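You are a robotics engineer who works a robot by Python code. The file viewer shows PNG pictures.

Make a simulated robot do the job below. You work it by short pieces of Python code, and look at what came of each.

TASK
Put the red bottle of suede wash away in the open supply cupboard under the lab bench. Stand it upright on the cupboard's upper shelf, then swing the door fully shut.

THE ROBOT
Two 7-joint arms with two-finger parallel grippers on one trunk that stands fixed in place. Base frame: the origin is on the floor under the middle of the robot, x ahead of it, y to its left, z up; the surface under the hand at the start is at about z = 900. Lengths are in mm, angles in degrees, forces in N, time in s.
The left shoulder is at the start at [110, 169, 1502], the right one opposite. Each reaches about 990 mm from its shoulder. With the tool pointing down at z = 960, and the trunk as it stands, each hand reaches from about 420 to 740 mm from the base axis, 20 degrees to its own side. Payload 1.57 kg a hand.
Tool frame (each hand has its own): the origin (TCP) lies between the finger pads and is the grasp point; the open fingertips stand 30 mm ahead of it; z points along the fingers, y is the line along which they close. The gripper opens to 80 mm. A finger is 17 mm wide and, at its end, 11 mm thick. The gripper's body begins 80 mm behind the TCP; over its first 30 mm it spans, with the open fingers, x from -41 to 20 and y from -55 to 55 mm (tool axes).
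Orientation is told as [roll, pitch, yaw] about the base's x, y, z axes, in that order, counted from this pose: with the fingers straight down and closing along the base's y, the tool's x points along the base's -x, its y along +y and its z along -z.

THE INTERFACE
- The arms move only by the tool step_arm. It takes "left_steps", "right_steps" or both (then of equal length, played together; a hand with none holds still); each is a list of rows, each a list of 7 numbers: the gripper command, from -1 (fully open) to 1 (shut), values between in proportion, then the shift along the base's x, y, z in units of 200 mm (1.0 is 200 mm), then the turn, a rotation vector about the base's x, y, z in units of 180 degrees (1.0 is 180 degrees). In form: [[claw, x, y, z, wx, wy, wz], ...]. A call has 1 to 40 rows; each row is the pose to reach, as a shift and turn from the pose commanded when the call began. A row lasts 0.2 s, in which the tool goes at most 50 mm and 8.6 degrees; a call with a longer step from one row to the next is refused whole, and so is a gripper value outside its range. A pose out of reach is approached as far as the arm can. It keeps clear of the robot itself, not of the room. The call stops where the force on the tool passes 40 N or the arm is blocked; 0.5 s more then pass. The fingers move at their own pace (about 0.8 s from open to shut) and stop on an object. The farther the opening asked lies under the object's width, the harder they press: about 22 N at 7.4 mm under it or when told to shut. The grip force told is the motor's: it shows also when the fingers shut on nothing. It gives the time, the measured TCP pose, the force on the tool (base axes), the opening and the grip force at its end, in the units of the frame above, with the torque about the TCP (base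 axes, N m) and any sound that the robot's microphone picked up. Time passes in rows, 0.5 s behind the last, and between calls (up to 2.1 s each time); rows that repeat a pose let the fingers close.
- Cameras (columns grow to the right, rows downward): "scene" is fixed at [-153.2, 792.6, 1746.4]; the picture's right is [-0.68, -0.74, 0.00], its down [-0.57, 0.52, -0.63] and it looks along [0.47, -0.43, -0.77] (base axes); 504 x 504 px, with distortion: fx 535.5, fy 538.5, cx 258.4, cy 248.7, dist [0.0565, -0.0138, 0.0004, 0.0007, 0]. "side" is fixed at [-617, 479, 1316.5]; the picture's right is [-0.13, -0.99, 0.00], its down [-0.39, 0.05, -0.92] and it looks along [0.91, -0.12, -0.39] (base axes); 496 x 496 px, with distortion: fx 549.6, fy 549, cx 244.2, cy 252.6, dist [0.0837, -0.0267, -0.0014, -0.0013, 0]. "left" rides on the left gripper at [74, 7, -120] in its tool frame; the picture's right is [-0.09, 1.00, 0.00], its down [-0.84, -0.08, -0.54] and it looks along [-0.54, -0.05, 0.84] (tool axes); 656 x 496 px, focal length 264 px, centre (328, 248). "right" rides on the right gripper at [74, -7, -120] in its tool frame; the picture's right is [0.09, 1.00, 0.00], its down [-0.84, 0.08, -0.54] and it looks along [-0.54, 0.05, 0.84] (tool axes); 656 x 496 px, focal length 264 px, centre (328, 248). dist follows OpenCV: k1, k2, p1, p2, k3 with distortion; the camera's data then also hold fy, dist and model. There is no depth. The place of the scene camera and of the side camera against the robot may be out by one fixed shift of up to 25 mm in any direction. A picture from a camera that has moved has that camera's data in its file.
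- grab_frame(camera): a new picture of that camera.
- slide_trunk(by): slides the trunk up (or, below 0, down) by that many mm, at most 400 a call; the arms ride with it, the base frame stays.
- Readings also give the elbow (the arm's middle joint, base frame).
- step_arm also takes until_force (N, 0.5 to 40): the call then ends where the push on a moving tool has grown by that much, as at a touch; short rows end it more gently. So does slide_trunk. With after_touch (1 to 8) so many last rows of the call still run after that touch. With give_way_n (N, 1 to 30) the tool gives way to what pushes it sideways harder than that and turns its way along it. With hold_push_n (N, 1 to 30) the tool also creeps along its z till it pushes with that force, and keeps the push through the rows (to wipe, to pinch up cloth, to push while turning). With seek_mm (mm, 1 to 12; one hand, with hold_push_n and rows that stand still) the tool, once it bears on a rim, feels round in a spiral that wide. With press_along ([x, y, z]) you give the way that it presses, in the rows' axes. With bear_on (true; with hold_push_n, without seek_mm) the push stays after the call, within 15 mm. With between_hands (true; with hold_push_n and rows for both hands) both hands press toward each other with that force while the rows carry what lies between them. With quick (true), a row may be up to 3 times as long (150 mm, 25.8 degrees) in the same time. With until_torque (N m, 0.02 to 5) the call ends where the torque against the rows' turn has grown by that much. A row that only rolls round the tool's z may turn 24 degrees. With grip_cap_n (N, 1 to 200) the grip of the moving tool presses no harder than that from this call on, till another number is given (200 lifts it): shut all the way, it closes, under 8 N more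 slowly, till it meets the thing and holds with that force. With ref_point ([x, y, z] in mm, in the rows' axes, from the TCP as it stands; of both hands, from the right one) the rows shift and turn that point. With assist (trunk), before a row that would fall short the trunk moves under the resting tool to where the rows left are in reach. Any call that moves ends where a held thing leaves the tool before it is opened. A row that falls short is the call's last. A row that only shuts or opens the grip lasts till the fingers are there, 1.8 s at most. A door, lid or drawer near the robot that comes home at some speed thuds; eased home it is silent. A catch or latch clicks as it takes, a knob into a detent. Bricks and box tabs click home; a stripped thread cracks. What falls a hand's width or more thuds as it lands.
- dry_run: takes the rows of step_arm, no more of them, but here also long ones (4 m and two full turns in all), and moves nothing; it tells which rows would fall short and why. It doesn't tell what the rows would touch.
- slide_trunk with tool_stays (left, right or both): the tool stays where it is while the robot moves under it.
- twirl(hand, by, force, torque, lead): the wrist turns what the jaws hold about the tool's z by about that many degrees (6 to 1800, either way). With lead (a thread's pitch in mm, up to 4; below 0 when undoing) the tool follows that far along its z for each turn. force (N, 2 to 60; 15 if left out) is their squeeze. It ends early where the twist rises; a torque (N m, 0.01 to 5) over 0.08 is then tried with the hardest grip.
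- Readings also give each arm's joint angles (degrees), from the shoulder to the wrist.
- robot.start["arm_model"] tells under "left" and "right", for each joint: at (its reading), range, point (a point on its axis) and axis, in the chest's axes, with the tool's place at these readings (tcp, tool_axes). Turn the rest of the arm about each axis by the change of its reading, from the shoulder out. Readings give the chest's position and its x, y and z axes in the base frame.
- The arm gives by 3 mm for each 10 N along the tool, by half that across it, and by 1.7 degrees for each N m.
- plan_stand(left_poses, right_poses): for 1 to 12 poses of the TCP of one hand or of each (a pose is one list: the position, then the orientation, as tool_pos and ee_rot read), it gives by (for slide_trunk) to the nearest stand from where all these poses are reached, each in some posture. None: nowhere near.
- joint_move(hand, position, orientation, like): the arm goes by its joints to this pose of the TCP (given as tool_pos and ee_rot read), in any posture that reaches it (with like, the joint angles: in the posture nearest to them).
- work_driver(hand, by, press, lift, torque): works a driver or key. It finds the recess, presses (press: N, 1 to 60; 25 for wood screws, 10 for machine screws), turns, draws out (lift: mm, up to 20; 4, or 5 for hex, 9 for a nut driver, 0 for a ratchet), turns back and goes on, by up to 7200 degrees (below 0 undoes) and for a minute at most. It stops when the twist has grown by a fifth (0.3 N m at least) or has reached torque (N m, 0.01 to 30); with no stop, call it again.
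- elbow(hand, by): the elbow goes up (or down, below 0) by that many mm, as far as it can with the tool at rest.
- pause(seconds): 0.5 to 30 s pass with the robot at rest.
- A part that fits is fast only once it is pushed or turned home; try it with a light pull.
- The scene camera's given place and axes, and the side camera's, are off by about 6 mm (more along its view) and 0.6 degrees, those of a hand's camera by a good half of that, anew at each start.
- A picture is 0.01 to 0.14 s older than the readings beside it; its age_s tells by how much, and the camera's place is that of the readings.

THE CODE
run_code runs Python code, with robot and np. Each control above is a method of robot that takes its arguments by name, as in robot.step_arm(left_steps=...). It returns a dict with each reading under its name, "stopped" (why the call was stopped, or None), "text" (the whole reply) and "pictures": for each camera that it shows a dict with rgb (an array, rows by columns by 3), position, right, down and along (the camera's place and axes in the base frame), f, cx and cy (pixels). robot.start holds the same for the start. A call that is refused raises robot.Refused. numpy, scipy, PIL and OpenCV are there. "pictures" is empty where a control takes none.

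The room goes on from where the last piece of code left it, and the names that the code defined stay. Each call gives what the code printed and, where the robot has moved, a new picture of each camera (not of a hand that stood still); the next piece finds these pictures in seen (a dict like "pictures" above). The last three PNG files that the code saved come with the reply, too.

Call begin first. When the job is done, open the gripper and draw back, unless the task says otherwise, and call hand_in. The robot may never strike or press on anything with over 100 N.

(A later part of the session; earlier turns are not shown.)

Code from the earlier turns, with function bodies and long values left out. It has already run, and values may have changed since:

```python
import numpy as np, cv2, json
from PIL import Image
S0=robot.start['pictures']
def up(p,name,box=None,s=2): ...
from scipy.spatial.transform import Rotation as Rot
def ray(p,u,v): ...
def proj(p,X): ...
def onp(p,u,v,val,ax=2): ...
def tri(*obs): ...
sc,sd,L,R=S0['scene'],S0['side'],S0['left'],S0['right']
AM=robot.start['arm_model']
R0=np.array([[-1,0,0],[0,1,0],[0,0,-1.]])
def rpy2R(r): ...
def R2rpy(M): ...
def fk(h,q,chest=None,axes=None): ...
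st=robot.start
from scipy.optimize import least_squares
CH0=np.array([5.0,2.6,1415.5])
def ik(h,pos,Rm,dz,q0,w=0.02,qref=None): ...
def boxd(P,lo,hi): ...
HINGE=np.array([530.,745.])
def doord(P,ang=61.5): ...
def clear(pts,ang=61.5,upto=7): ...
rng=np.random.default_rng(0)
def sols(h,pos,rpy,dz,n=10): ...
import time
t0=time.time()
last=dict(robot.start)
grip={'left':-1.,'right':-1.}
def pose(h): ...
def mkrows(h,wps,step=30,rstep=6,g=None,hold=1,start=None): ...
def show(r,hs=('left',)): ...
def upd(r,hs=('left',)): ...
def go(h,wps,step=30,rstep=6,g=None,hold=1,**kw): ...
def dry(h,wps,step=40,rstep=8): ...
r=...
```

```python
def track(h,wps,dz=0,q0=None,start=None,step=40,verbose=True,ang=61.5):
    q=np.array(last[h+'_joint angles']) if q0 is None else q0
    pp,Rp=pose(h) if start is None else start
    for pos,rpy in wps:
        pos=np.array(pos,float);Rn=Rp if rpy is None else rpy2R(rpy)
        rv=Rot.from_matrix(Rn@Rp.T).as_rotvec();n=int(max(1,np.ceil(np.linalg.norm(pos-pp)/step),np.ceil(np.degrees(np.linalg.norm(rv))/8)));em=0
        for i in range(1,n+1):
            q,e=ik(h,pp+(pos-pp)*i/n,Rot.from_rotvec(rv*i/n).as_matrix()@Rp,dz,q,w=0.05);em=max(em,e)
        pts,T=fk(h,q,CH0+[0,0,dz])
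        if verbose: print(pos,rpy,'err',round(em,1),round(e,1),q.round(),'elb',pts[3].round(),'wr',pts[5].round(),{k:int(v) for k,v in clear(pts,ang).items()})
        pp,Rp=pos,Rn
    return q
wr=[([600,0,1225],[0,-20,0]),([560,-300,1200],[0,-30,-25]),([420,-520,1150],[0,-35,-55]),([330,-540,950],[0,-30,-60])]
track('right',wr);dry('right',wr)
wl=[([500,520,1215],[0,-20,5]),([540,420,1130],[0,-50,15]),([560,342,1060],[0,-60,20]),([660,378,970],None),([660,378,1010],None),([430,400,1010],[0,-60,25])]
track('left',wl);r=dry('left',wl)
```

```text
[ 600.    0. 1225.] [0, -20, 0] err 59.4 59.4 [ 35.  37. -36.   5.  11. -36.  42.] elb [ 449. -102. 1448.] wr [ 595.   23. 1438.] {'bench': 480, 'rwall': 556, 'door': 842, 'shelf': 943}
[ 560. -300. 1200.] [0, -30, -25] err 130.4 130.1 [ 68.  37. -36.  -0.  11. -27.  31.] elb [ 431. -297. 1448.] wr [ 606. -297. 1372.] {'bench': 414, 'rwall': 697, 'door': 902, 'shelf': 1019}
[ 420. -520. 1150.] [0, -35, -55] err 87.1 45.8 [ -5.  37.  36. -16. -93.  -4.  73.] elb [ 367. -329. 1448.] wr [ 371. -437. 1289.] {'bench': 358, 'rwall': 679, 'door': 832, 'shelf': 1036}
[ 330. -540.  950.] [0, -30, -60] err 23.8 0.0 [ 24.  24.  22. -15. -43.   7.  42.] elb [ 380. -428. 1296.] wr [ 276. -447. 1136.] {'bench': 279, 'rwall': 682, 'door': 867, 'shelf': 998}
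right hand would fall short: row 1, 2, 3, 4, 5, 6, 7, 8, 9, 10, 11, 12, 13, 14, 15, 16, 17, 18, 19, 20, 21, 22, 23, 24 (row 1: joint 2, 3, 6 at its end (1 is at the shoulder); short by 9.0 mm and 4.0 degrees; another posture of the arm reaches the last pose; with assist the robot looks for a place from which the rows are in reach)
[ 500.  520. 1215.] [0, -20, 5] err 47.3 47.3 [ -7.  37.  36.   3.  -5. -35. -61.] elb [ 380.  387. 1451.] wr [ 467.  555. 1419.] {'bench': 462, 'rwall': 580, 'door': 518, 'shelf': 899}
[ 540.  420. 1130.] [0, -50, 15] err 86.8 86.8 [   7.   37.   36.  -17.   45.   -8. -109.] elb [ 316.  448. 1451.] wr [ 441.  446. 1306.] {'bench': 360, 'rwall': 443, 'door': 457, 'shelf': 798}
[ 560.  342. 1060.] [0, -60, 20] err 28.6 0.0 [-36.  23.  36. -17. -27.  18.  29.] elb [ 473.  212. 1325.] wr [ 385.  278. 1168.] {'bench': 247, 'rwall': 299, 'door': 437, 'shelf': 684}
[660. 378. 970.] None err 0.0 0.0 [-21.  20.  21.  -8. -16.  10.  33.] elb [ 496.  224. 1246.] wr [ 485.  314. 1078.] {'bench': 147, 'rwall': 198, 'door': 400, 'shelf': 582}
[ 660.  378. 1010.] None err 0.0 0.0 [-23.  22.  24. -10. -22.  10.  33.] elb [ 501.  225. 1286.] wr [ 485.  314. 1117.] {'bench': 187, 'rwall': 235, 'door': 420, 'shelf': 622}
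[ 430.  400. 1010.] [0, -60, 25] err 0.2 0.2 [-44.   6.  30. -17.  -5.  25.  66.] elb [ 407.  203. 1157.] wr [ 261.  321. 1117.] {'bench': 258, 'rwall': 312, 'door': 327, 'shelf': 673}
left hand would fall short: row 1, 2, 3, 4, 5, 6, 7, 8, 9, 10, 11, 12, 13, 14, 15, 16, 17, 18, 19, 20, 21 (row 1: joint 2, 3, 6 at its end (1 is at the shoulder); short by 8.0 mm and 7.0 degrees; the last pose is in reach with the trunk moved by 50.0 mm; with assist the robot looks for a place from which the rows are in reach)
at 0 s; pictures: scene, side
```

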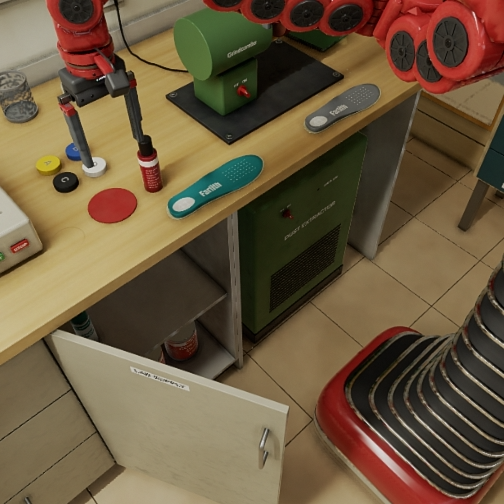

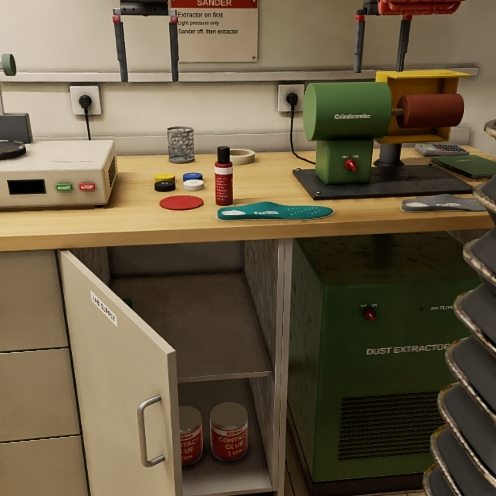

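```python
def desc(h,q,dz=0):
    pts,T=fk(h,q,CH0+[0,0,dz]);print(np.round(q),'p2',pts[2].round(),'elb',pts[3].round(),'wr',pts[5].round(),'tcp',pts[7].round(),'z',T[:,2],'rpy',R2rpy(T).round())
    return pts,T
for h in ['left','right']:
    for q in [[0,0,0,0,0,0,0],[0,0,0,22,0,0,0],[0,10,0,22,0,0,0],[0,10,0,22,0,-20,0],[0,20,0,10,0,-20,0],[30,10,0,22,0,-20,0],[0,10,20,22,0,-20,0]]: desc(h,np.array(q,float))
print()
for dz in [0,-100,-200]:
  print(dz)
  for q in sols('left',[660,378,970],[0,-60,20],dz,10): desc('left',q,dz)
```

```text
[0. 0. 0. 0. 0. 0. 0.] p2 [ 201.  205. 1251.] elb [ 237.  205. 1025.] wr [145. 205. 857.] tcp [145. 206. 642.] z [ 0.  0. -1.] rpy [ 0. -0.  0.]
[ 0.  0.  0. 22.  0.  0.  0.] p2 [ 201.  205. 1251.] elb [ 237.  205. 1025.] wr [402. 205. 927.] tcp [617. 205. 920.] z [ 1.    0.   -0.03] rpy [  1. -88.  -1.]
[ 0. 10.  0. 22.  0.  0.  0.] p2 [ 253.  205. 1265.] elb [ 397.  205. 1088.] wr [ 589.  205. 1085.] tcp [ 779.  205. 1186.] z [ 0.88 -0.    0.47] rpy [ 180.  -62. -180.]
[  0.  10.   0.  22.   0. -20.   0.] p2 [ 253.  205. 1265.] elb [ 397.  205. 1088.] wr [ 589.  205. 1085.] tcp [772. 205. 971.] z [ 0.85  0.   -0.53] rpy [  0. -58.  -0.]
[  0.  20.   0.  10.   0. -20.   0.] p2 [ 291.  205. 1303.] elb [ 505.  205. 1222.] wr [ 686.  205. 1160.] tcp [825. 205. 995.] z [ 0.65  0.   -0.76] rpy [  0. -40.  -0.]
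[ 30.  10.   0.  22.   0. -20.   0.] p2 [ 217.  271. 1265.] elb [ 342.  344. 1088.] wr [ 508.  439. 1085.] tcp [666. 531. 971.] z [ 0.74  0.42 -0.53] rpy [ -0. -58.  30.]
[  0.  10.  20.  22.   0. -20.   0.] p2 [ 253.  205. 1265.] elb [ 371.  350. 1134.] wr [ 551.  414. 1151.] tcp [ 711.  536. 1076.] z [ 0.75  0.57 -0.35] rpy [ 58. -49. -27.]
[0. 0. 0. 0. 0. 0. 0.] p2 [ 200. -136. 1248.] elb [ 235. -136. 1021.] wr [ 142. -136.  854.] tcp [ 143. -136.  639.] z [ 0.  0. -1.] rpy [ 0. -0. -0.]
[ 0.  0.  0. 22.  0.  0.  0.] p2 [ 200. -136. 1248.] elb [ 235. -136. 1021.] wr [ 399. -136.  923.] tcp [ 614. -136.  916.] z [ 1.    0.   -0.03] rpy [  1. -88.  -1.]
[ 0. 10.  0. 22.  0.  0.  0.] p2 [ 253. -136. 1262.] elb [ 396. -136. 1083.] wr [ 588. -136. 1080.] tcp [ 777. -136. 1182.] z [ 0.88 -0.    0.47] rpy [ 180.  -62. -180.]
[  0.  10.   0.  22.   0. -20.   0.] p2 [ 253. -136. 1262.] elb [ 396. -136. 1083.] wr [ 588. -136. 1080.] tcp [ 770. -136.  967.] z [ 0.85  0.   -0.53] rpy [  0. -58.  -0.]
[  0.  20.   0.  10.   0. -20.   0.] p2 [ 292. -136. 1301.] elb [ 505. -136. 1217.] wr [ 686. -136. 1155.] tcp [ 825. -136.  991.] z [ 0.64  0.   -0.76] rpy [  0. -40.  -0.]
[ 30.  10.   0.  22.   0. -20.   0.] p2 [ 250. -211. 1262.] elb [ 374. -282. 1083.] wr [ 540. -378. 1080.] tcp [ 698. -469.  966.] z [ 0.74 -0.42 -0.53] rpy [  0. -58. -30.]
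[  0.  10.  20.  22.   0. -20.   0.] p2 [ 253. -136. 1262.] elb [ 369. -281. 1129.] wr [ 549. -345. 1146.] tcp [ 710. -467. 1071.] z [ 0.75 -0.57 -0.35] rpy [-58. -49.  27.]

0
[-39.  14.  27.  -5. -21.   7.  60.] p2 [ 256.   98. 1277.] elb [ 460.  171. 1203.] wr [ 485.  314. 1077.] tcp [660. 378. 970.] z [ 0.81  0.3  -0.5 ] rpy [  0. -60.  20.]
[ 70.   3. -34.  14. -34. -10. -37.] p2 [ 116.  282. 1252.] elb [ 328.  255. 1171.] wr [ 485.  314. 1078.] tcp [660. 378. 970.] z [ 0.81  0.3  -0.5 ] rpy [  0. -60.  20.]
[ 16.  23.   0. -11.   4.  11.  -2.] p2 [ 281.  256. 1317.] elb [ 494.  323. 1269.] wr [ 485.  314. 1078.] tcp [660. 378. 970.] z [ 0.81  0.3  -0.5 ] rpy [ -0. -60.  20.]
[-18.   0.  26.  26.   5. -20.  58.] p2 [ 208.  176. 1251.] elb [ 298.  336. 1115.] wr [ 485.  314. 1077.] tcp [660. 378. 970.] z [ 0.81  0.3  -0.5 ] rpy [ -0. -60.  20.]
[ 64.  16. -22.  -2.  35.   5. -63.] p2 [ 153.  334. 1283.] elb [ 358.  391. 1199.] wr [ 485.  314. 1078.] tcp [660. 378. 970.] z [ 0.81  0.3  -0.5 ] rpy [  0. -60.  20.]
[ -2.   3.  15.  28.   2. -22.  33.] p2 [ 220.  200. 1253.] elb [ 294.  313. 1068.] wr [ 485.  314. 1077.] tcp [660. 378. 970.] z [ 0.81  0.3  -0.5 ] rpy [  0. -60.  20.]
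[  65.    4.  -35.    6. -111.   -8.   47.] p2 [ 127.  287. 1253.] elb [ 341.  246. 1184.] wr [ 485.  314. 1077.] tcp [660. 378. 970.] z [ 0.81  0.3  -0.5 ] rpy [  0. -60.  20.]
[ 57.  18. -20.  -4.  29.   6. -48.] p2 [ 178.  336. 1294.] elb [ 388.  391. 1224.] wr [ 485.  314. 1078.] tcp [660. 378. 970.] z [ 0.81  0.3  -0.5 ] rpy [ -0. -60.  20.]
[-44.  11.  29.  -3. -21.   5.  70.] p2 [ 239.   93. 1267.] elb [ 441.  161. 1185.] wr [ 485.  314. 1077.] tcp [660. 378. 970.] z [ 0.81  0.3  -0.5 ] rpy [  0. -60.  20.]
-100
[ -8.   4.  32.  32.  23. -27.  55.] p2 [ 225.  190. 1153.] elb [ 307.  382. 1060.] wr [ 485.  314. 1077.] tcp [660. 378. 970.] z [ 0.81  0.3  -0.5 ] rpy [ -0. -60.  20.]
[ 60.   2. -29.  12. 132.   5. 166.] p2 [ 133.  276. 1151.] elb [ 323.  221. 1035.] wr [ 485.  314. 1077.] tcp [660. 378. 970.] z [ 0.81  0.3  -0.5 ] rpy [ -0. -60.  20.]
[ 40.   6. -30.  29. -29. -25. -42.] p2 [ 181.  275. 1156.] elb [ 359.  171. 1056.] wr [ 485.  314. 1078.] tcp [660. 378. 970.] z [ 0.81  0.3  -0.5 ] rpy [  0. -60.  20.]
[  81.   14.  -31.   -2.   61.    5. -102.] p2 [ 102.  332. 1176.] elb [ 316.  393. 1121.] wr [ 485.  314. 1078.] tcp [660. 378. 970.] z [ 0.81  0.3  -0.5 ] rpy [ -0. -60.  20.]
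[ 78.  17. -31.  -4.  58.   6. -89.] p2 [ 114.  344. 1188.] elb [ 330.  404. 1146.] wr [ 485.  314. 1078.] tcp [660. 378. 970.] z [ 0.81  0.3  -0.5 ] rpy [  0. -60.  20.]
[ 22.   7. -10.  33. -14. -31. -15.] p2 [ 218.  251. 1159.] elb [352. 220. 977.] wr [ 485.  314. 1078.] tcp [660. 378. 970.] z [ 0.81  0.3  -0.5 ] rpy [  0. -60.  20.]
[ 26.   7. -16.  32. -19. -30. -23.] p2 [ 211.  258. 1158.] elb [357. 199. 993.] wr [ 485.  314. 1078.] tcp [660. 378. 970.] z [ 0.81  0.3  -0.5 ] rpy [  0. -60.  20.]
-200
[-19.  37.  31. -16. -26.   6.  -2.] p2 [ 299.  143. 1192.] elb [ 445.  304. 1265.] wr [ 485.  314. 1078.] tcp [660. 378. 970.] z [ 0.81  0.3  -0.5 ] rpy [ -0. -60.  20.]
[-92. -17.  32.  -4. -18.  10. 160.] p2 [ 145.  159. 1088.] elb [349. 207. 996.] wr [ 485.  314. 1077.] tcp [660. 378. 970.] z [ 0.81  0.3  -0.5 ] rpy [ -0. -60.  20.]
[ 21.  12. -17.  36. -32. -37. -28.] p2 [ 241.  258. 1072.] elb [419. 195. 943.] wr [ 485.  314. 1078.] tcp [660. 378. 970.] z [ 0.81  0.3  -0.5 ] rpy [  0. -60.  20.]
[  -8.    7.   26.   21. -153.   17. -154.] p2 [ 244.  188. 1059.] elb [352. 354. 946.] wr [ 485.  314. 1077.] tcp [660. 378. 970.] z [ 0.81  0.3  -0.5 ] rpy [ -0. -60.  20.]
at 0 s; pictures: none, as the robot has not moved
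```

```python
r=upd(robot.slide_trunk(by=60),('left','right'))
def dzn(): return last['chest position'][2]-CH0[2]
def jpath(h,q1,n=6,q0=None):
    q0=np.array(last[h+'_joint angles']) if q0 is None else np.array(q0)
    for s in np.linspace(0,1,n+1):
        pts,T=fk(h,q0+(np.array(q1)-q0)*s,CH0+[0,0,dzn()]);print(round(s,2),'elb',pts[3].round(),'wr',pts[5].round(),'tcp',pts[7].round(),'z',T[:,2],{k:int(v) for k,v in clear(pts,upto=8).items()})
    return pts[7],R2rpy(T)
q=np.array(last['right_joint angles'])+[80,-1,1,0,0,1,0]
P,O=jpath('right',q)
r=upd(robot.joint_move(hand='right',position=P.tolist(),orientation=O.tolist(),like=q.tolist()),('right',))
q2=[70,0,0,16,0,-8,0]
P2,O2=jpath('right',q2)
```

```text
t 1.4 stopped None chest [5.6, 1.5, 1476.4]
left tool_pos=[480.7, 527.7, 1288.8] ee_rot=[-0.2, 0.3, -0.1] wrist_force=[-0.2, -0.2, -0.4] torque=[-0.01, -0.01, 0.02] gripper_width=80.4 finger_force=0.0 joint angles=[-14.9, 36.8, 36.3, 6.1, -22.2, -39.6, -67.8] elbow=[405.2, 350.8, 1508.5]
right tool_pos=[593.8, 49.7, 1288.5] ee_rot=[-0.1, 0.2, 0.0] wrist_force=[0.4, 0.0, 0.9] torque=[0.01, 0.0, 0.01] gripper_width=79.5 finger_force=0.1 joint angles=[29.6, 36.2, -33.6, 5.8, 19.6, -39.7, 46.2] elbow=[455.0, -89.3, 1508.4]
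0.0 elb [ 457.  -88. 1509.] wr [ 589.   50. 1509.] tcp [ 590.   51. 1294.] z [ 0.  0. -1.] {'bench': 394, 'rwall': 466, 'door': 763, 'shelf': 853}
0.17 elb [ 467. -172. 1507.] wr [ 628.  -68. 1508.] tcp [ 630.  -66. 1293.] z [ 0.01  0.01 -1.  ] {'bench': 393, 'rwall': 520, 'door': 865, 'shelf': 888}
0.33 elb [ 457. -256. 1506.] wr [ 638. -194. 1507.] tcp [ 641. -189. 1292.] z [ 0.01  0.02 -1.  ] {'bench': 392, 'rwall': 597, 'door': 930, 'shelf': 939}
0.5 elb [ 428. -335. 1505.] wr [ 619. -318. 1505.] tcp [ 624. -311. 1290.] z [ 0.03  0.03 -1.  ] {'bench': 390, 'rwall': 687, 'door': 937, 'shelf': 1002}
0.67 elb [ 380. -406. 1503.] wr [ 570. -434. 1504.] tcp [ 579. -427. 1289.] z [ 0.04  0.03 -1.  ] {'bench': 389, 'rwall': 780, 'door': 940, 'shelf': 1071}
0.83 elb [ 318. -464. 1502.] wr [ 495. -535. 1502.] tcp [ 508. -530. 1287.] z [ 0.06  0.03 -1.  ] {'bench': 387, 'rwall': 856, 'door': 940, 'shelf': 1141}
1.0 elb [ 243. -505. 1500.] wr [ 398. -617. 1500.] tcp [ 414. -614. 1286.] z [ 0.07  0.01 -1.  ] {'bench': 406, 'rwall': 865, 'door': 937, 'shelf': 1182}
t 4.8 stopped None chest [2.8, -1.7, 1488.9]
right tool_pos=[414.7, -614.2, 1284.2] ee_rot=[4.5, 0.3, -81.6] wrist_force=[-0.6, -0.6, -0.6] torque=[0.0, -0.02, 0.01] gripper_width=79.5 finger_force=0.1 joint angles=[110.3, 33.6, -33.4, 6.7, 15.4, -39.2, 45.6] elbow=[242.6, -504.2, 1495.7]
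0.0 elb [ 241. -509. 1496.] wr [ 395. -621. 1501.] tcp [ 413. -618. 1287.] z [ 0.08  0.02 -1.  ] {'bench': 409, 'rwall': 873, 'door': 944, 'shelf': 1193}
0.17 elb [ 247. -535. 1436.] wr [ 390. -663. 1441.] tcp [ 479. -667. 1246.] z [ 0.42 -0.02 -0.91] {'bench': 376, 'rwall': 869, 'door': 946, 'shelf': 1190}
0.33 elb [ 259. -537. 1354.] wr [ 386. -679. 1339.] tcp [ 513. -704. 1167.] z [ 0.59 -0.12 -0.8 ] {'bench': 324, 'rwall': 865, 'door': 948, 'shelf': 1186}
0.5 elb [ 267. -506. 1265.] wr [ 378. -654. 1214.] tcp [ 507. -708. 1051.] z [ 0.6  -0.25 -0.76] {'bench': 241, 'rwall': 852, 'door': 948, 'shelf': 1132}
0.67 elb [ 262. -444. 1183.] wr [ 353. -585. 1090.] tcp [ 460. -668.  923.] z [ 0.5  -0.39 -0.78] {'bench': 154, 'rwall': 793, 'door': 945, 'shelf': 1040}
0.83 elb [ 235. -361. 1123.] wr [ 302. -484.  992.] tcp [ 375. -592.  821.] z [ 0.34 -0.5  -0.8 ] {'bench': 149, 'rwall': 712, 'door': 905, 'shelf': 940}
1.0 elb [ 184. -272. 1095.] wr [ 222. -375.  937.] tcp [ 270. -505.  773.] z [ 0.22 -0.6  -0.77] {'bench': 247, 'rwall': 657, 'door': 815, 'shelf': 862}
at 5 s; pictures: scene, right, left, side
```

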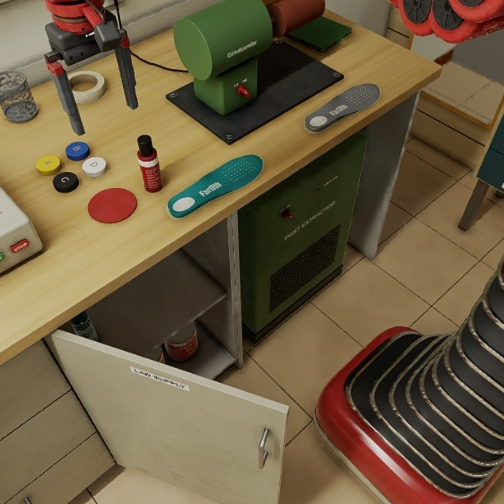

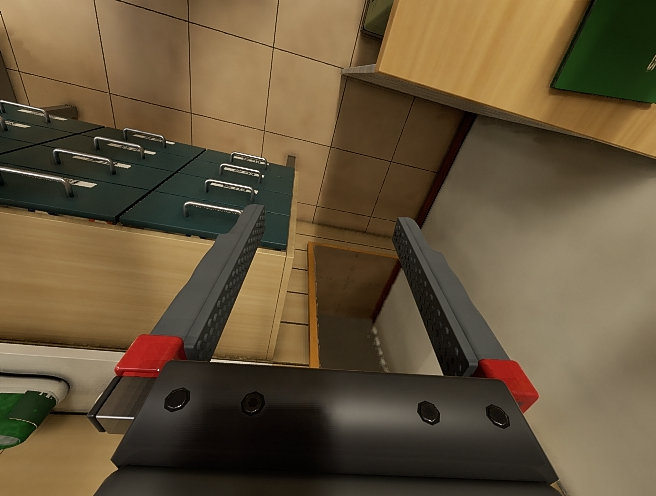

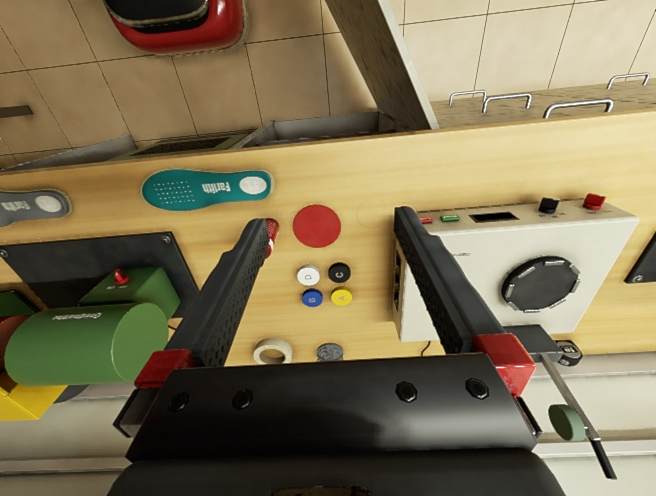

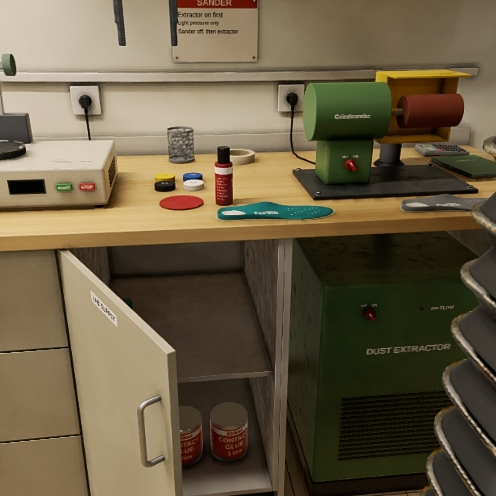

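```python
Rr=seen['right']
print('bench corner',onp(Rr,378,68,900),'bench side',onp(Rr,656,157,900))
print('teal top corner @900',onp(Rr,290,254,900),onp(Rr,0,207,900),'@750',onp(Rr,290,254,750))
print('teal leg foot',onp(Rr,291,156,0),onp(Rr,72,110,0))
print('handle',onp(Rr,214,205,750),onp(Rr,214,205,850))
# left: simulate path to relaxed posture
for tgt,o in [([540,400,1120],[0,-60,20]),([560,360,1100],[0,-60,20]),([540,420,1150],[0,-50,20])]:
    q,e=ik('left',np.array(tgt,float),rpy2R(o),dzn(),[0,3,15,30,2,-24,33]);print(tgt,q.round(),e)
    jpath('left',q)
```

```text
bench corner [ 501.05 -504.66  900.  ] bench side [1115.24 -509.61  900.  ]
teal top corner @900 [ 421.66 -886.    900.  ] [-126.33 -881.    900.  ] @750 [ 431.62 -987.86  750.  ]
teal leg foot [ 388.8  -896.33    0.  ] [-588.1  -910.95    0.  ]
handle [ 215.66 -872.86  750.  ] [ 242.03 -822.53  850.  ]
[540, 400, 1120] [  4.  -3.  34.  37.  16. -27.  68.] 0.042217572989163975
0.0 elb [ 407.  352. 1510.] wr [ 481.  528. 1512.] tcp [ 482.  529. 1297.] z [ 0.  0. -1.] {'bench': 397, 'rwall': 512, 'door': 462, 'shelf': 834}
0.17 elb [ 418.  362. 1457.] wr [ 491.  530. 1514.] tcp [ 485.  625. 1321.] z [-0.03  0.44 -0.9 ] {'bench': 421, 'rwall': 586, 'door': 464, 'shelf': 858}
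0.33 elb [ 410.  378. 1398.] wr [ 508.  512. 1494.] tcp [ 508.  677. 1356.] z [ 0.    0.77 -0.64] {'bench': 456, 'rwall': 562, 'door': 496, 'shelf': 891}
0.5 elb [ 381.  394. 1341.] wr [ 519.  478. 1443.] tcp [ 555.  675. 1365.] z [ 0.17  0.92 -0.36] {'bench': 457, 'rwall': 522, 'door': 507, 'shelf': 894}
0.67 elb [ 332.  409. 1291.] wr [ 506.  436. 1369.] tcp [ 601.  623. 1320.] z [ 0.44  0.87 -0.23] {'bench': 420, 'rwall': 500, 'door': 470, 'shelf': 853}
0.83 elb [ 268.  419. 1256.] wr [ 455.  388. 1288.] tcp [ 606.  527. 1225.] z [ 0.7   0.65 -0.29] {'bench': 325, 'rwall': 439, 'door': 422, 'shelf': 758}
1.0 elb [ 194.  422. 1238.] wr [ 365.  336. 1227.] tcp [ 540.  400. 1120.] z [ 0.81  0.3  -0.5 ] {'bench': 220, 'rwall': 291, 'door': 393, 'shelf': 654}
[560, 360, 1100] [  1.  -2.  22.  37.   6. -30.  48.] 0.02797192342302741
0.0 elb [ 407.  352. 1510.] wr [ 481.  528. 1512.] tcp [ 482.  529. 1297.] z [ 0.  0. -1.] {'bench': 397, 'rwall': 512, 'door': 462, 'shelf': 834}
0.17 elb [ 433.  351. 1458.] wr [ 516.  515. 1515.] tcp [ 511.  606. 1321.] z [-0.02  0.43 -0.9 ] {'bench': 421, 'rwall': 573, 'door': 470, 'shelf': 856}
0.33 elb [ 439.  356. 1391.] wr [ 551.  481. 1483.] tcp [ 561.  638. 1335.] z [ 0.05  0.73 -0.69] {'bench': 435, 'rwall': 547, 'door': 484, 'shelf': 868}
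0.5 elb [ 420.  363. 1318.] wr [ 566.  438. 1416.] tcp [ 616.  620. 1313.] z [ 0.23  0.85 -0.48] {'bench': 413, 'rwall': 483, 'door': 473, 'shelf': 846}
0.67 elb [ 373.  369. 1248.] wr [ 545.  390. 1332.] tcp [ 647.  560. 1249.] z [ 0.48  0.79 -0.39] {'bench': 349, 'rwall': 435, 'door': 440, 'shelf': 782}
0.83 elb [ 302.  371. 1193.] wr [ 481.  342. 1255.] tcp [ 631.  468. 1165.] z [ 0.69  0.59 -0.42] {'bench': 265, 'rwall': 365, 'door': 392, 'shelf': 698}
1.0 elb [ 212.  365. 1160.] wr [ 385.  296. 1207.] tcp [ 560.  360. 1100.] z [ 0.81  0.3  -0.5 ] {'bench': 200, 'rwall': 256, 'door': 345, 'shelf': 633}
[540, 420, 1150] [ 15.   6.  36.  37.  53. -30.  57.] 7.01446495515546
0.0 elb [ 407.  352. 1510.] wr [ 481.  528. 1512.] tcp [ 482.  529. 1297.] z [ 0.  0. -1.] {'bench': 397, 'rwall': 512, 'door': 462, 'shelf': 834}
0.17 elb [ 407.  374. 1470.] wr [ 478.  542. 1529.] tcp [ 500.  621. 1330.] z [ 0.11  0.37 -0.92] {'bench': 430, 'rwall': 590, 'door': 476, 'shelf': 866}
0.33 elb [ 394.  398. 1426.] wr [ 483.  533. 1529.] tcp [ 526.  673. 1372.] z [ 0.2   0.65 -0.73] {'bench': 472, 'rwall': 588, 'door': 513, 'shelf': 906}
0.5 elb [ 368.  421. 1382.] wr [ 492.  506. 1502.] tcp [ 566.  674. 1390.] z [ 0.35  0.78 -0.52] {'bench': 490, 'rwall': 564, 'door': 533, 'shelf': 923}
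0.67 elb [ 330.  441. 1341.] wr [ 489.  467. 1444.] tcp [ 604.  626. 1355.] z [ 0.54  0.74 -0.41] {'bench': 455, 'rwall': 548, 'door': 506, 'shelf': 888}
0.83 elb [ 280.  454. 1305.] wr [ 459.  421. 1365.] tcp [ 607.  538. 1264.] z [ 0.69  0.55 -0.47] {'bench': 364, 'rwall': 486, 'door': 453, 'shelf': 797}
1.0 elb [ 221.  458. 1276.] wr [ 390.  369. 1287.] tcp [ 545.  424. 1147.] z [ 0.72  0.26 -0.65] {'bench': 247, 'rwall': 327, 'door': 399, 'shelf': 681}
at 5 s; pictures: none, as the robot has not moved
```

```python
q=np.array(last['right_joint angles'])+[8,0,0,0,0,0,0]
pts,T=fk('right',q,CH0+[0,0,dzn()])
r=upd(robot.joint_move(hand='right',position=pts[7].tolist(),orientation=R2rpy(T).tolist(),like=q.tolist()),('right',))
tgt,o=[660,470,1170],[0,-65,22]
q,e=ik('left',np.array(tgt,float),rpy2R(o),dzn(),[0,6,20,28,2,-24,33]);print(q.round(),e)
jpath('left',q)
if e<2 and q[3]>20:
    r=upd(robot.joint_move(hand='left',position=tgt,orientation=o,like=q.tolist()),('left',))
```

```text
t 6.7 stopped None chest [2.6, -1.9, 1488.9]
right tool_pos=[346.0, -654.7, 1286.8] ee_rot=[4.9, 0.3, -89.5] wrist_force=[1.0, -0.2, -0.5] torque=[-0.05, -0.01, -0.02] gripper_width=79.5 finger_force=0.0 joint angles=[117.9, 33.1, -32.7, 7.3, 14.3, -39.8, 44.6] elbow=[186.1, -520.5, 1495.2]
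[ 10.   8.  23.  31.  24. -26.  31.] 0.005531014245219875
0.0 elb [ 407.  352. 1510.] wr [ 481.  528. 1512.] tcp [ 482.  529. 1297.] z [ 0.  0. -1.] {'bench': 397, 'rwall': 512, 'door': 462, 'shelf': 834}
0.17 elb [ 424.  361. 1472.] wr [ 505.  529. 1519.] tcp [ 517.  607. 1319.] z [ 0.06  0.36 -0.93] {'bench': 419, 'rwall': 571, 'door': 469, 'shelf': 854}
0.33 elb [ 430.  374. 1424.] wr [ 531.  517. 1502.] tcp [ 563.  651. 1337.] z [ 0.15  0.62 -0.77] {'bench': 437, 'rwall': 580, 'door': 483, 'shelf': 870}
0.5 elb [ 422.  388. 1368.] wr [ 550.  497. 1460.] tcp [ 616.  658. 1333.] z [ 0.31  0.75 -0.59] {'bench': 433, 'rwall': 535, 'door': 484, 'shelf': 866}
0.67 elb [ 397.  400. 1309.] wr [ 551.  470. 1397.] tcp [ 660.  626. 1297.] z [ 0.5   0.73 -0.47] {'bench': 397, 'rwall': 490, 'door': 466, 'shelf': 830}
0.83 elb [ 355.  406. 1252.] wr [ 528.  437. 1327.] tcp [ 678.  561. 1236.] z [ 0.7   0.58 -0.42] {'bench': 336, 'rwall': 456, 'door': 437, 'shelf': 769}
1.0 elb [ 297.  404. 1201.] wr [ 479.  397. 1261.] tcp [ 660.  470. 1170.] z [ 0.84  0.34 -0.42] {'bench': 270, 'rwall': 370, 'door': 384, 'shelf': 703}
t 11.3 stopped None chest [1.3, -0.1, 1474.2]
left tool_pos=[660.4, 470.8, 1169.0] ee_rot=[0.5, -64.9, 21.9] wrist_force=[-0.6, 0.4, -1.3] torque=[-0.01, 0.0, -0.01] gripper_width=80.4 finger_force=0.1 joint angles=[18.2, 6.5, 23.0, 26.6, 32.9, -19.3, 17.7] elbow=[268.9, 361.4, 1200.5]
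at 11 s; pictures: scene, right, left, side
```

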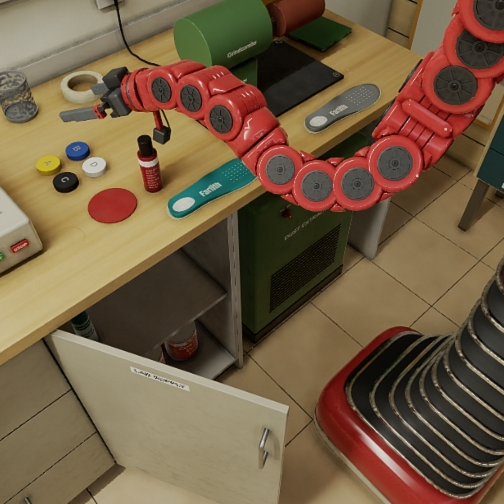

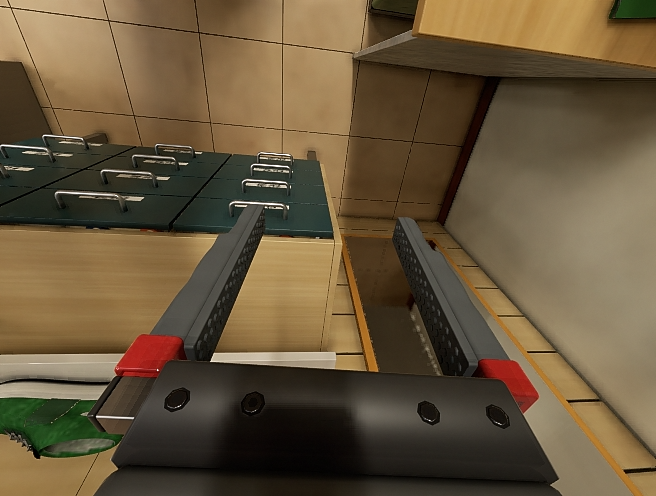

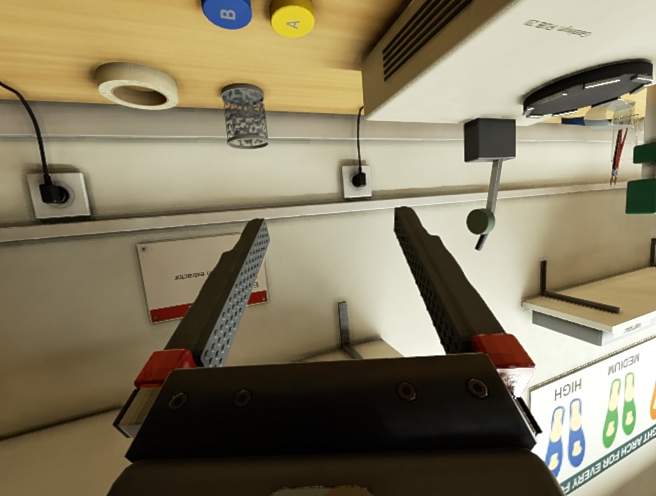

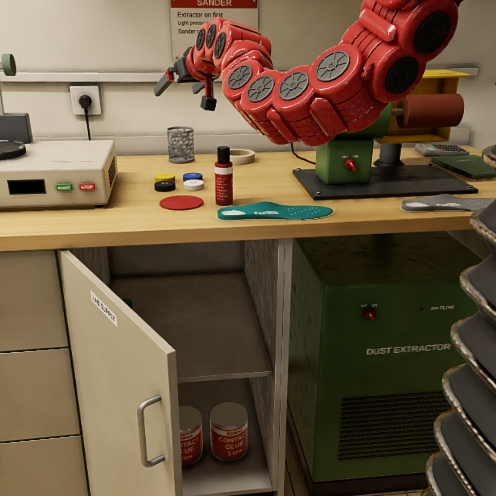

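```python
wl=[([590,400,1110],[0,-60,20]),([566,344,1030],[0,-60,20])]
track('left',wl+[([660,378,970],None),([660,378,1020],None),([440,400,1000],None)],dz=dzn())
dry('left',wl+[([660,378,970],None),([660,378,1020],None),([440,400,1000],None)])
r=dry('left',wl)
if 'fall short' not in r['text'] or 'None' in r['text']:
    r=go('left',wl,step=25)
```

```text
[ 590.  400. 1110.] [0, -60, 20] err 0.1 0.0 [  9.   3.  22.  36.  19. -30.  41.] elb [ 240.  388. 1157.] wr [ 415.  336. 1217.] {'bench': 290, 'rwall': 347, 'door': 339, 'shelf': 728}
[ 566.  344. 1030.] [0, -60, 20] err 0.0 0.0 [ -4.  -3.  15.  34.  -7. -25.  42.] elb [ 204.  311. 1112.] wr [ 391.  280. 1138.] {'bench': 216, 'rwall': 269, 'door': 330, 'shelf': 654}
[660. 378. 970.] None err 0.0 0.0 [ -6.   3.  13.  23.  -4. -17.  36.] elb [ 299.  289. 1118.] wr [ 485.  314. 1078.] {'bench': 148, 'rwall': 198, 'door': 380, 'shelf': 582}
[ 660.  378. 1020.] None err 0.0 0.0 [ -5.   3.  16.  27.   2. -21.  36.] elb [ 293.  314. 1129.] wr [ 485.  314. 1127.] {'bench': 197, 'rwall': 245, 'door': 370, 'shelf': 632}
[ 440.  400. 1000.] None err 0.0 0.0 [ 13.  -8.  17.  35.  -3. -19.  39.] elb [  75.  326. 1133.] wr [ 265.  336. 1107.] {'bench': 258, 'rwall': 328, 'door': 316, 'shelf': 662}
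every row is in reach
every row is in reach
t 14.0 stopped None chest [2.8, -2.7, 1477.9]
left tool_pos=[565.8, 342.2, 1030.6] ee_rot=[-0.2, -60.1, 19.8] wrist_force=[-0.2, -0.2, -0.4] torque=[-0.01, 0.0, -0.01] gripper_width=80.4 finger_force=0.0 joint angles=[13.6, -3.6, 17.1, 30.8, 8.1, -17.5, 30.6] elbow=[167.8, 277.9, 1117.3]
  > left joints allow a turn about the tool's z of: [240.0, -240.0]
at 14 s; pictures: scene, left, side
```

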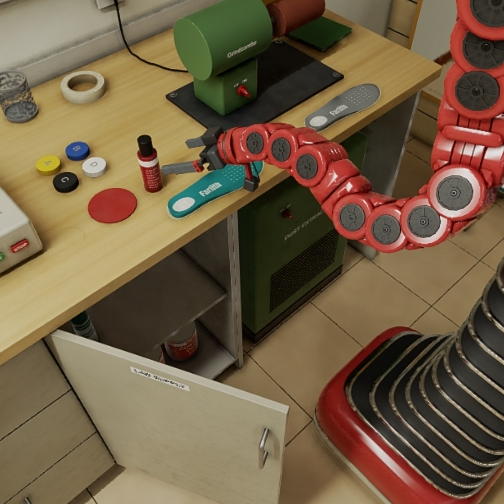

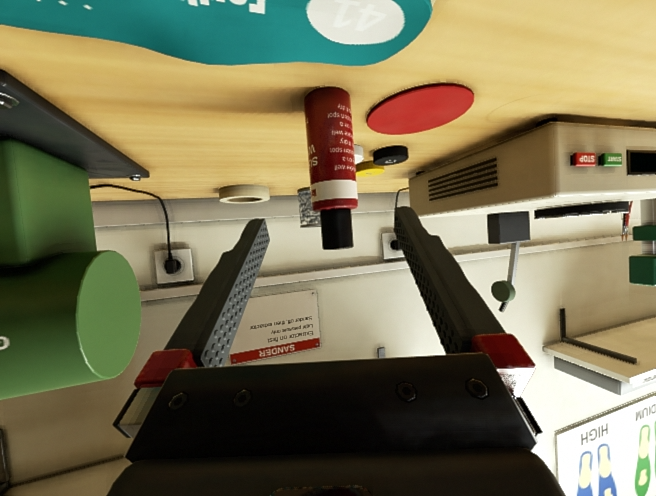

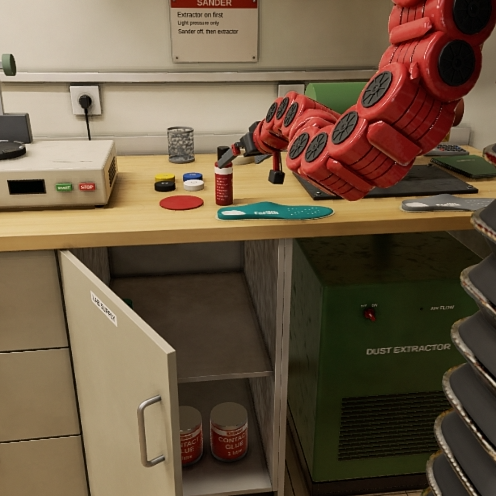

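```python
L1=seen['left']
up(L1,'a.png',(280,70,390,260),6)
Image.open('a.png').rotate(180).save('b.png')
up(S0['right'],'c.png',(480,165,600,255),8)
print('cap top',tri((L1,338.5,248),(S0['right'],568,230)))
print('base near',onp(L1,327,87,900),'base L/R',onp(L1,305,100,900),onp(L1,350,98,900))
```

```text
cap top (array([ 658.3,  377.7, 1041.3]), [0.8, 0.8])
base near [656.2  377.17 900.  ] base L/R [680.33 362.69 900.  ] [670.84 404.49 900.  ]
at 14 s; pictures: a.png, b.png, c.png
```

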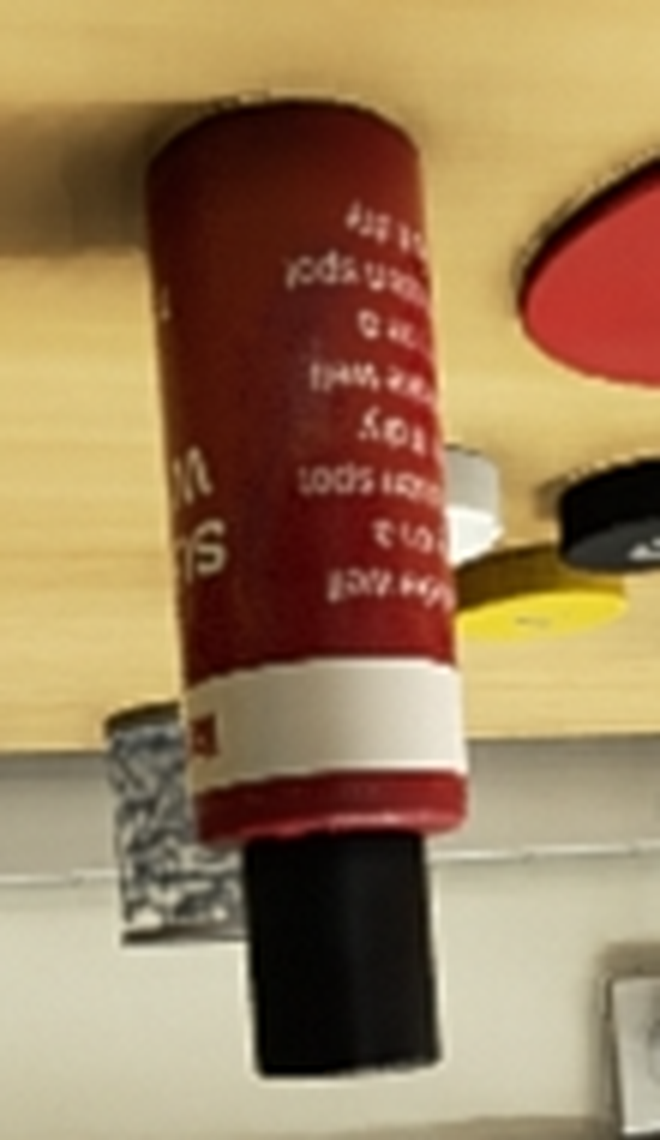

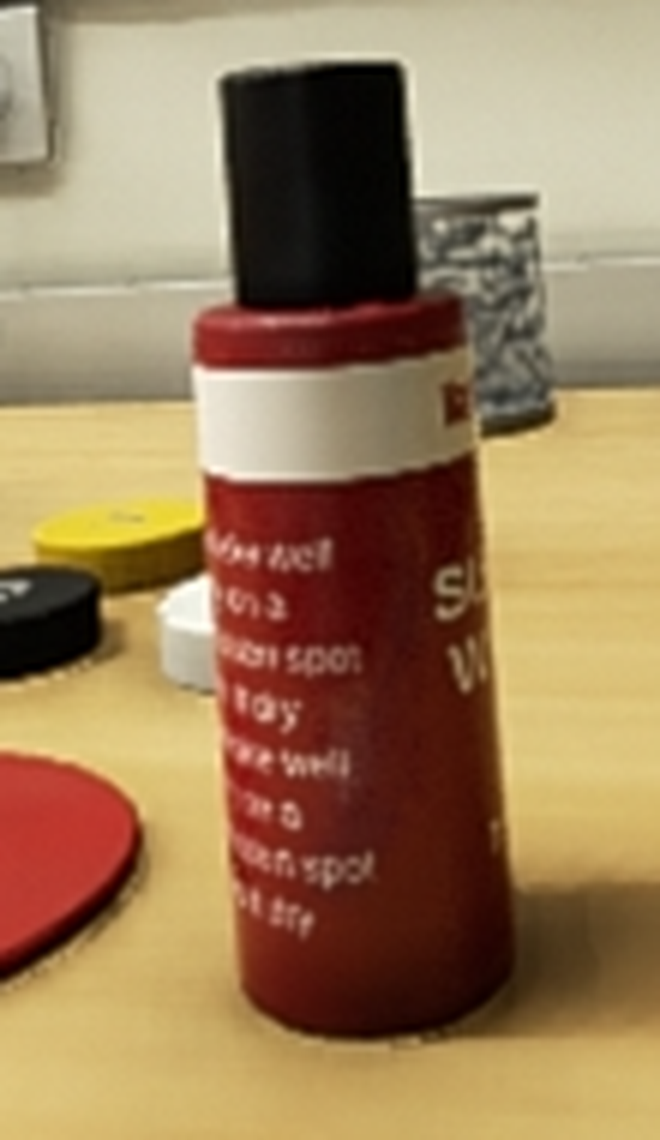

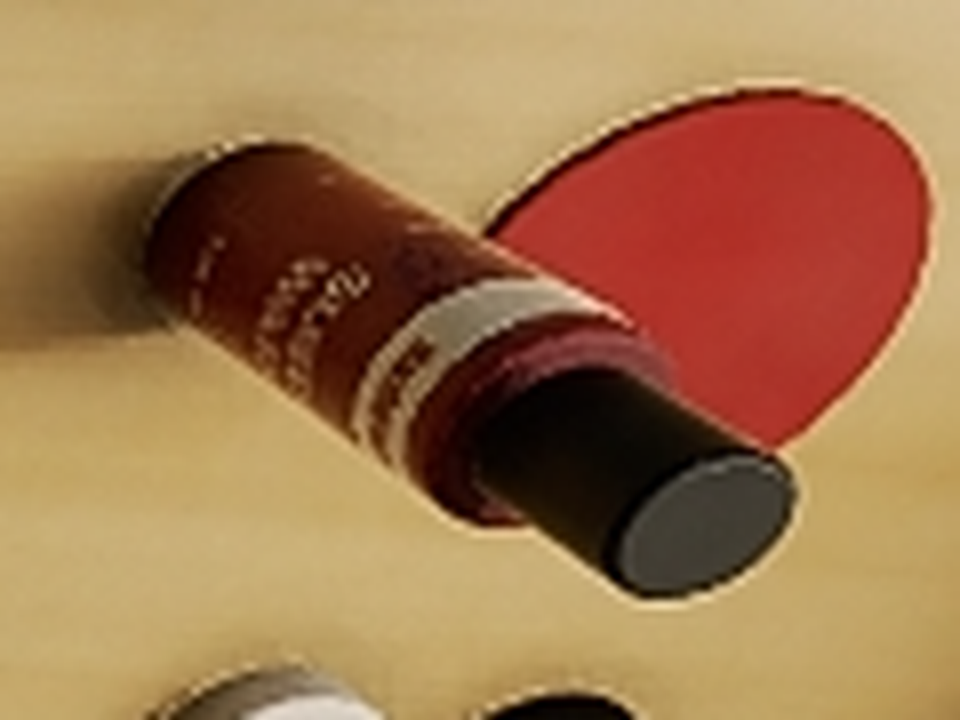

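```python
r=go('left',[([604,358,982],[0,-60,20])],step=15,hold=2)
L2=robot.grab_frame(camera='left')['pictures']['left']
up(L2,'a.png',(220,60,460,340),4)
print(L2['position'])
```

```text
t 15.5 stopped None chest [2.9, -2.7, 1477.9]
left tool_pos=[603.7, 357.4, 983.0] ee_rot=[0.0, -60.1, 20.0] wrist_force=[-0.3, 0.3, -0.5] torque=[-0.01, 0.01, 0.02] gripper_width=80.4 finger_force=0.1 joint angles=[6.7, -1.1, 14.3, 25.2, 3.8, -13.4, 29.1] elbow=[205.3, 274.1, 1102.9]
  > left joints allow a turn about the tool's z of: [250.0, -260.0]
[469.4 315.3 978.3]
at 16 s; pictures: scene, left, side, a.png
```

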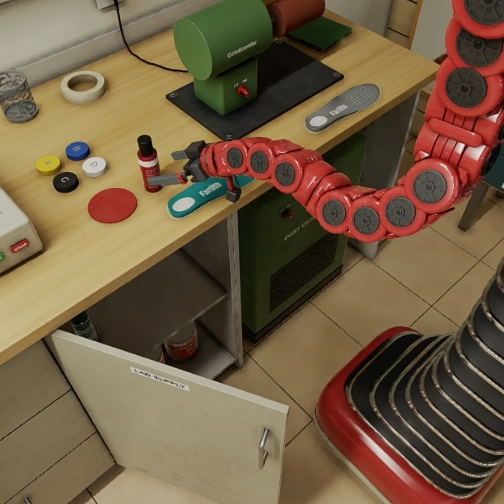

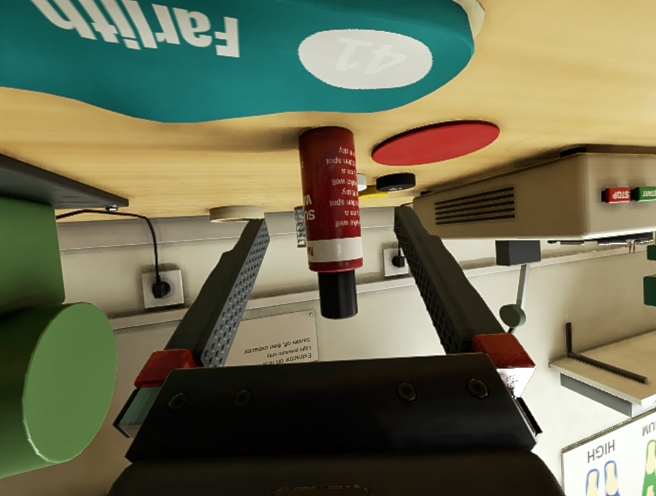

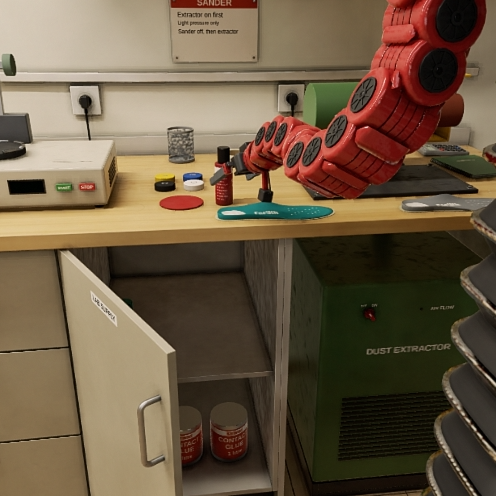

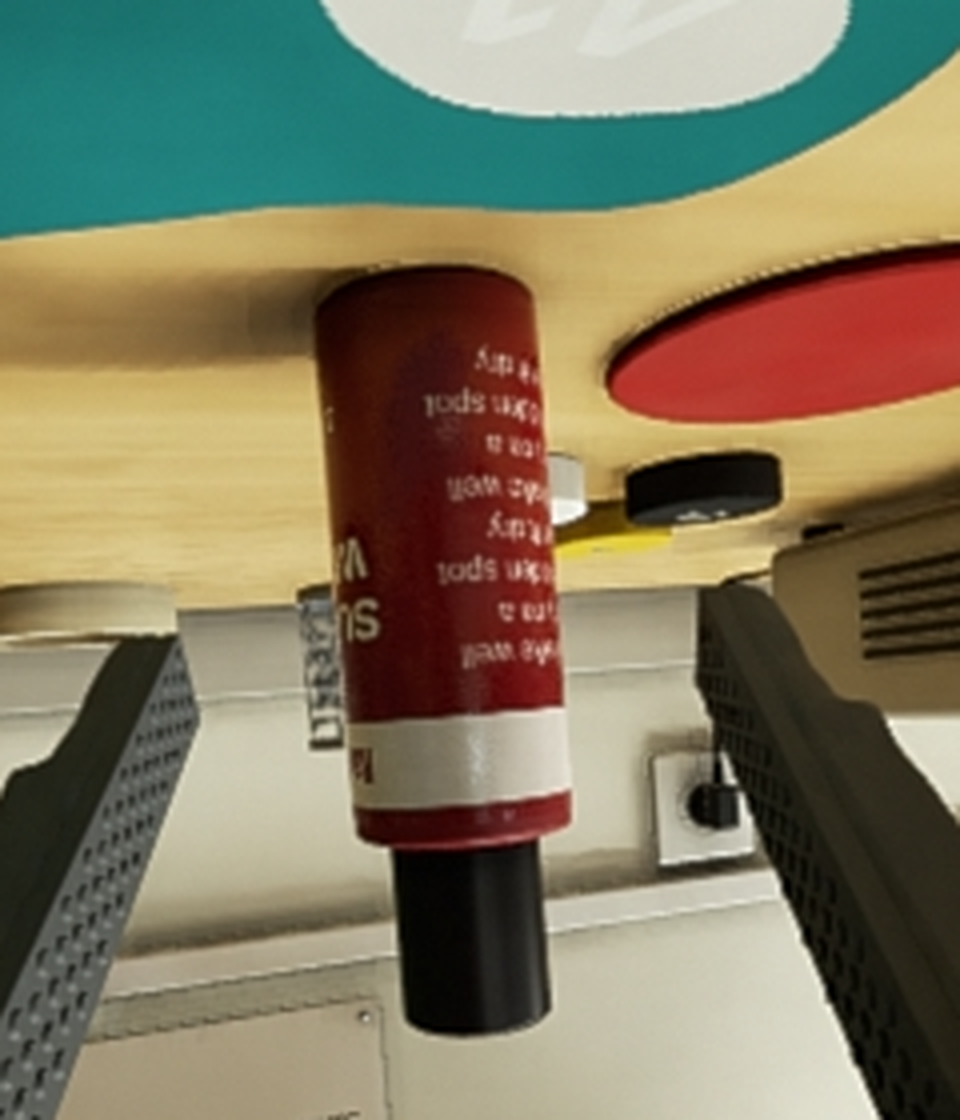

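```python
print('cap near',tri((L2,339.3,318.3),(L1,337.5,248.7)))
print('base near',tri((L2,325.8,126.3),(L1,326.7,86.2)))
print('cap centre',tri((L2,338.8,315),(L1,337.5,247.7),(S0['right'],480+708/8-.5,165+525/8-.5)))
def width(p,row):
    im=p['rgb'].astype(float);m=(im[row,:,0]>1.6*im[row,:,1])
    return np.where(m[280:368])[0][[0,-1]]+280
print(width(L1,130),width(L2,190))
```

```text
cap near (array([ 655.2,  375.9, 1041.1]), [0.9, 0.9])
base near (array([656.5, 377.8, 899.1]), [0.7, 0.7])
cap centre (array([ 659. ,  377.7, 1040.6]), [0.7, 1.3, 1.4])
[307 351] [303 356]
at 16 s; pictures: none, as the robot has not moved
```

```python
r=go('left',[([664,379.5,978],[0,-60,20])],step=10,hold=2,until_force=8)
L3=robot.grab_frame(camera='left')['pictures']['left']
up(L3,'a.png',(200,40,480,380),3)
print(proj(L3,[664,379.5,978]),proj(L3,[664,379.5,900]))
```

```text
t 18.6 stopped None chest [3.3, -2.7, 1477.9]
left tool_pos=[663.9, 379.5, 977.7] ee_rot=[-0.1, -60.0, 20.0] wrist_force=[0.4, -0.5, -0.8] torque=[0.02, -0.01, 0.01] gripper_width=80.4 finger_force=0.1 joint angles=[1.9, 3.1, 14.8, 20.2, 8.0, -11.3, 24.9] elbow=[267.9, 281.1, 1109.8]
  > left joints allow a turn about the tool's z of: [250.0, -250.0]
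[331.32 244.9 ] [319.55  96.31]
at 19 s; pictures: scene, left, side, a.png
```

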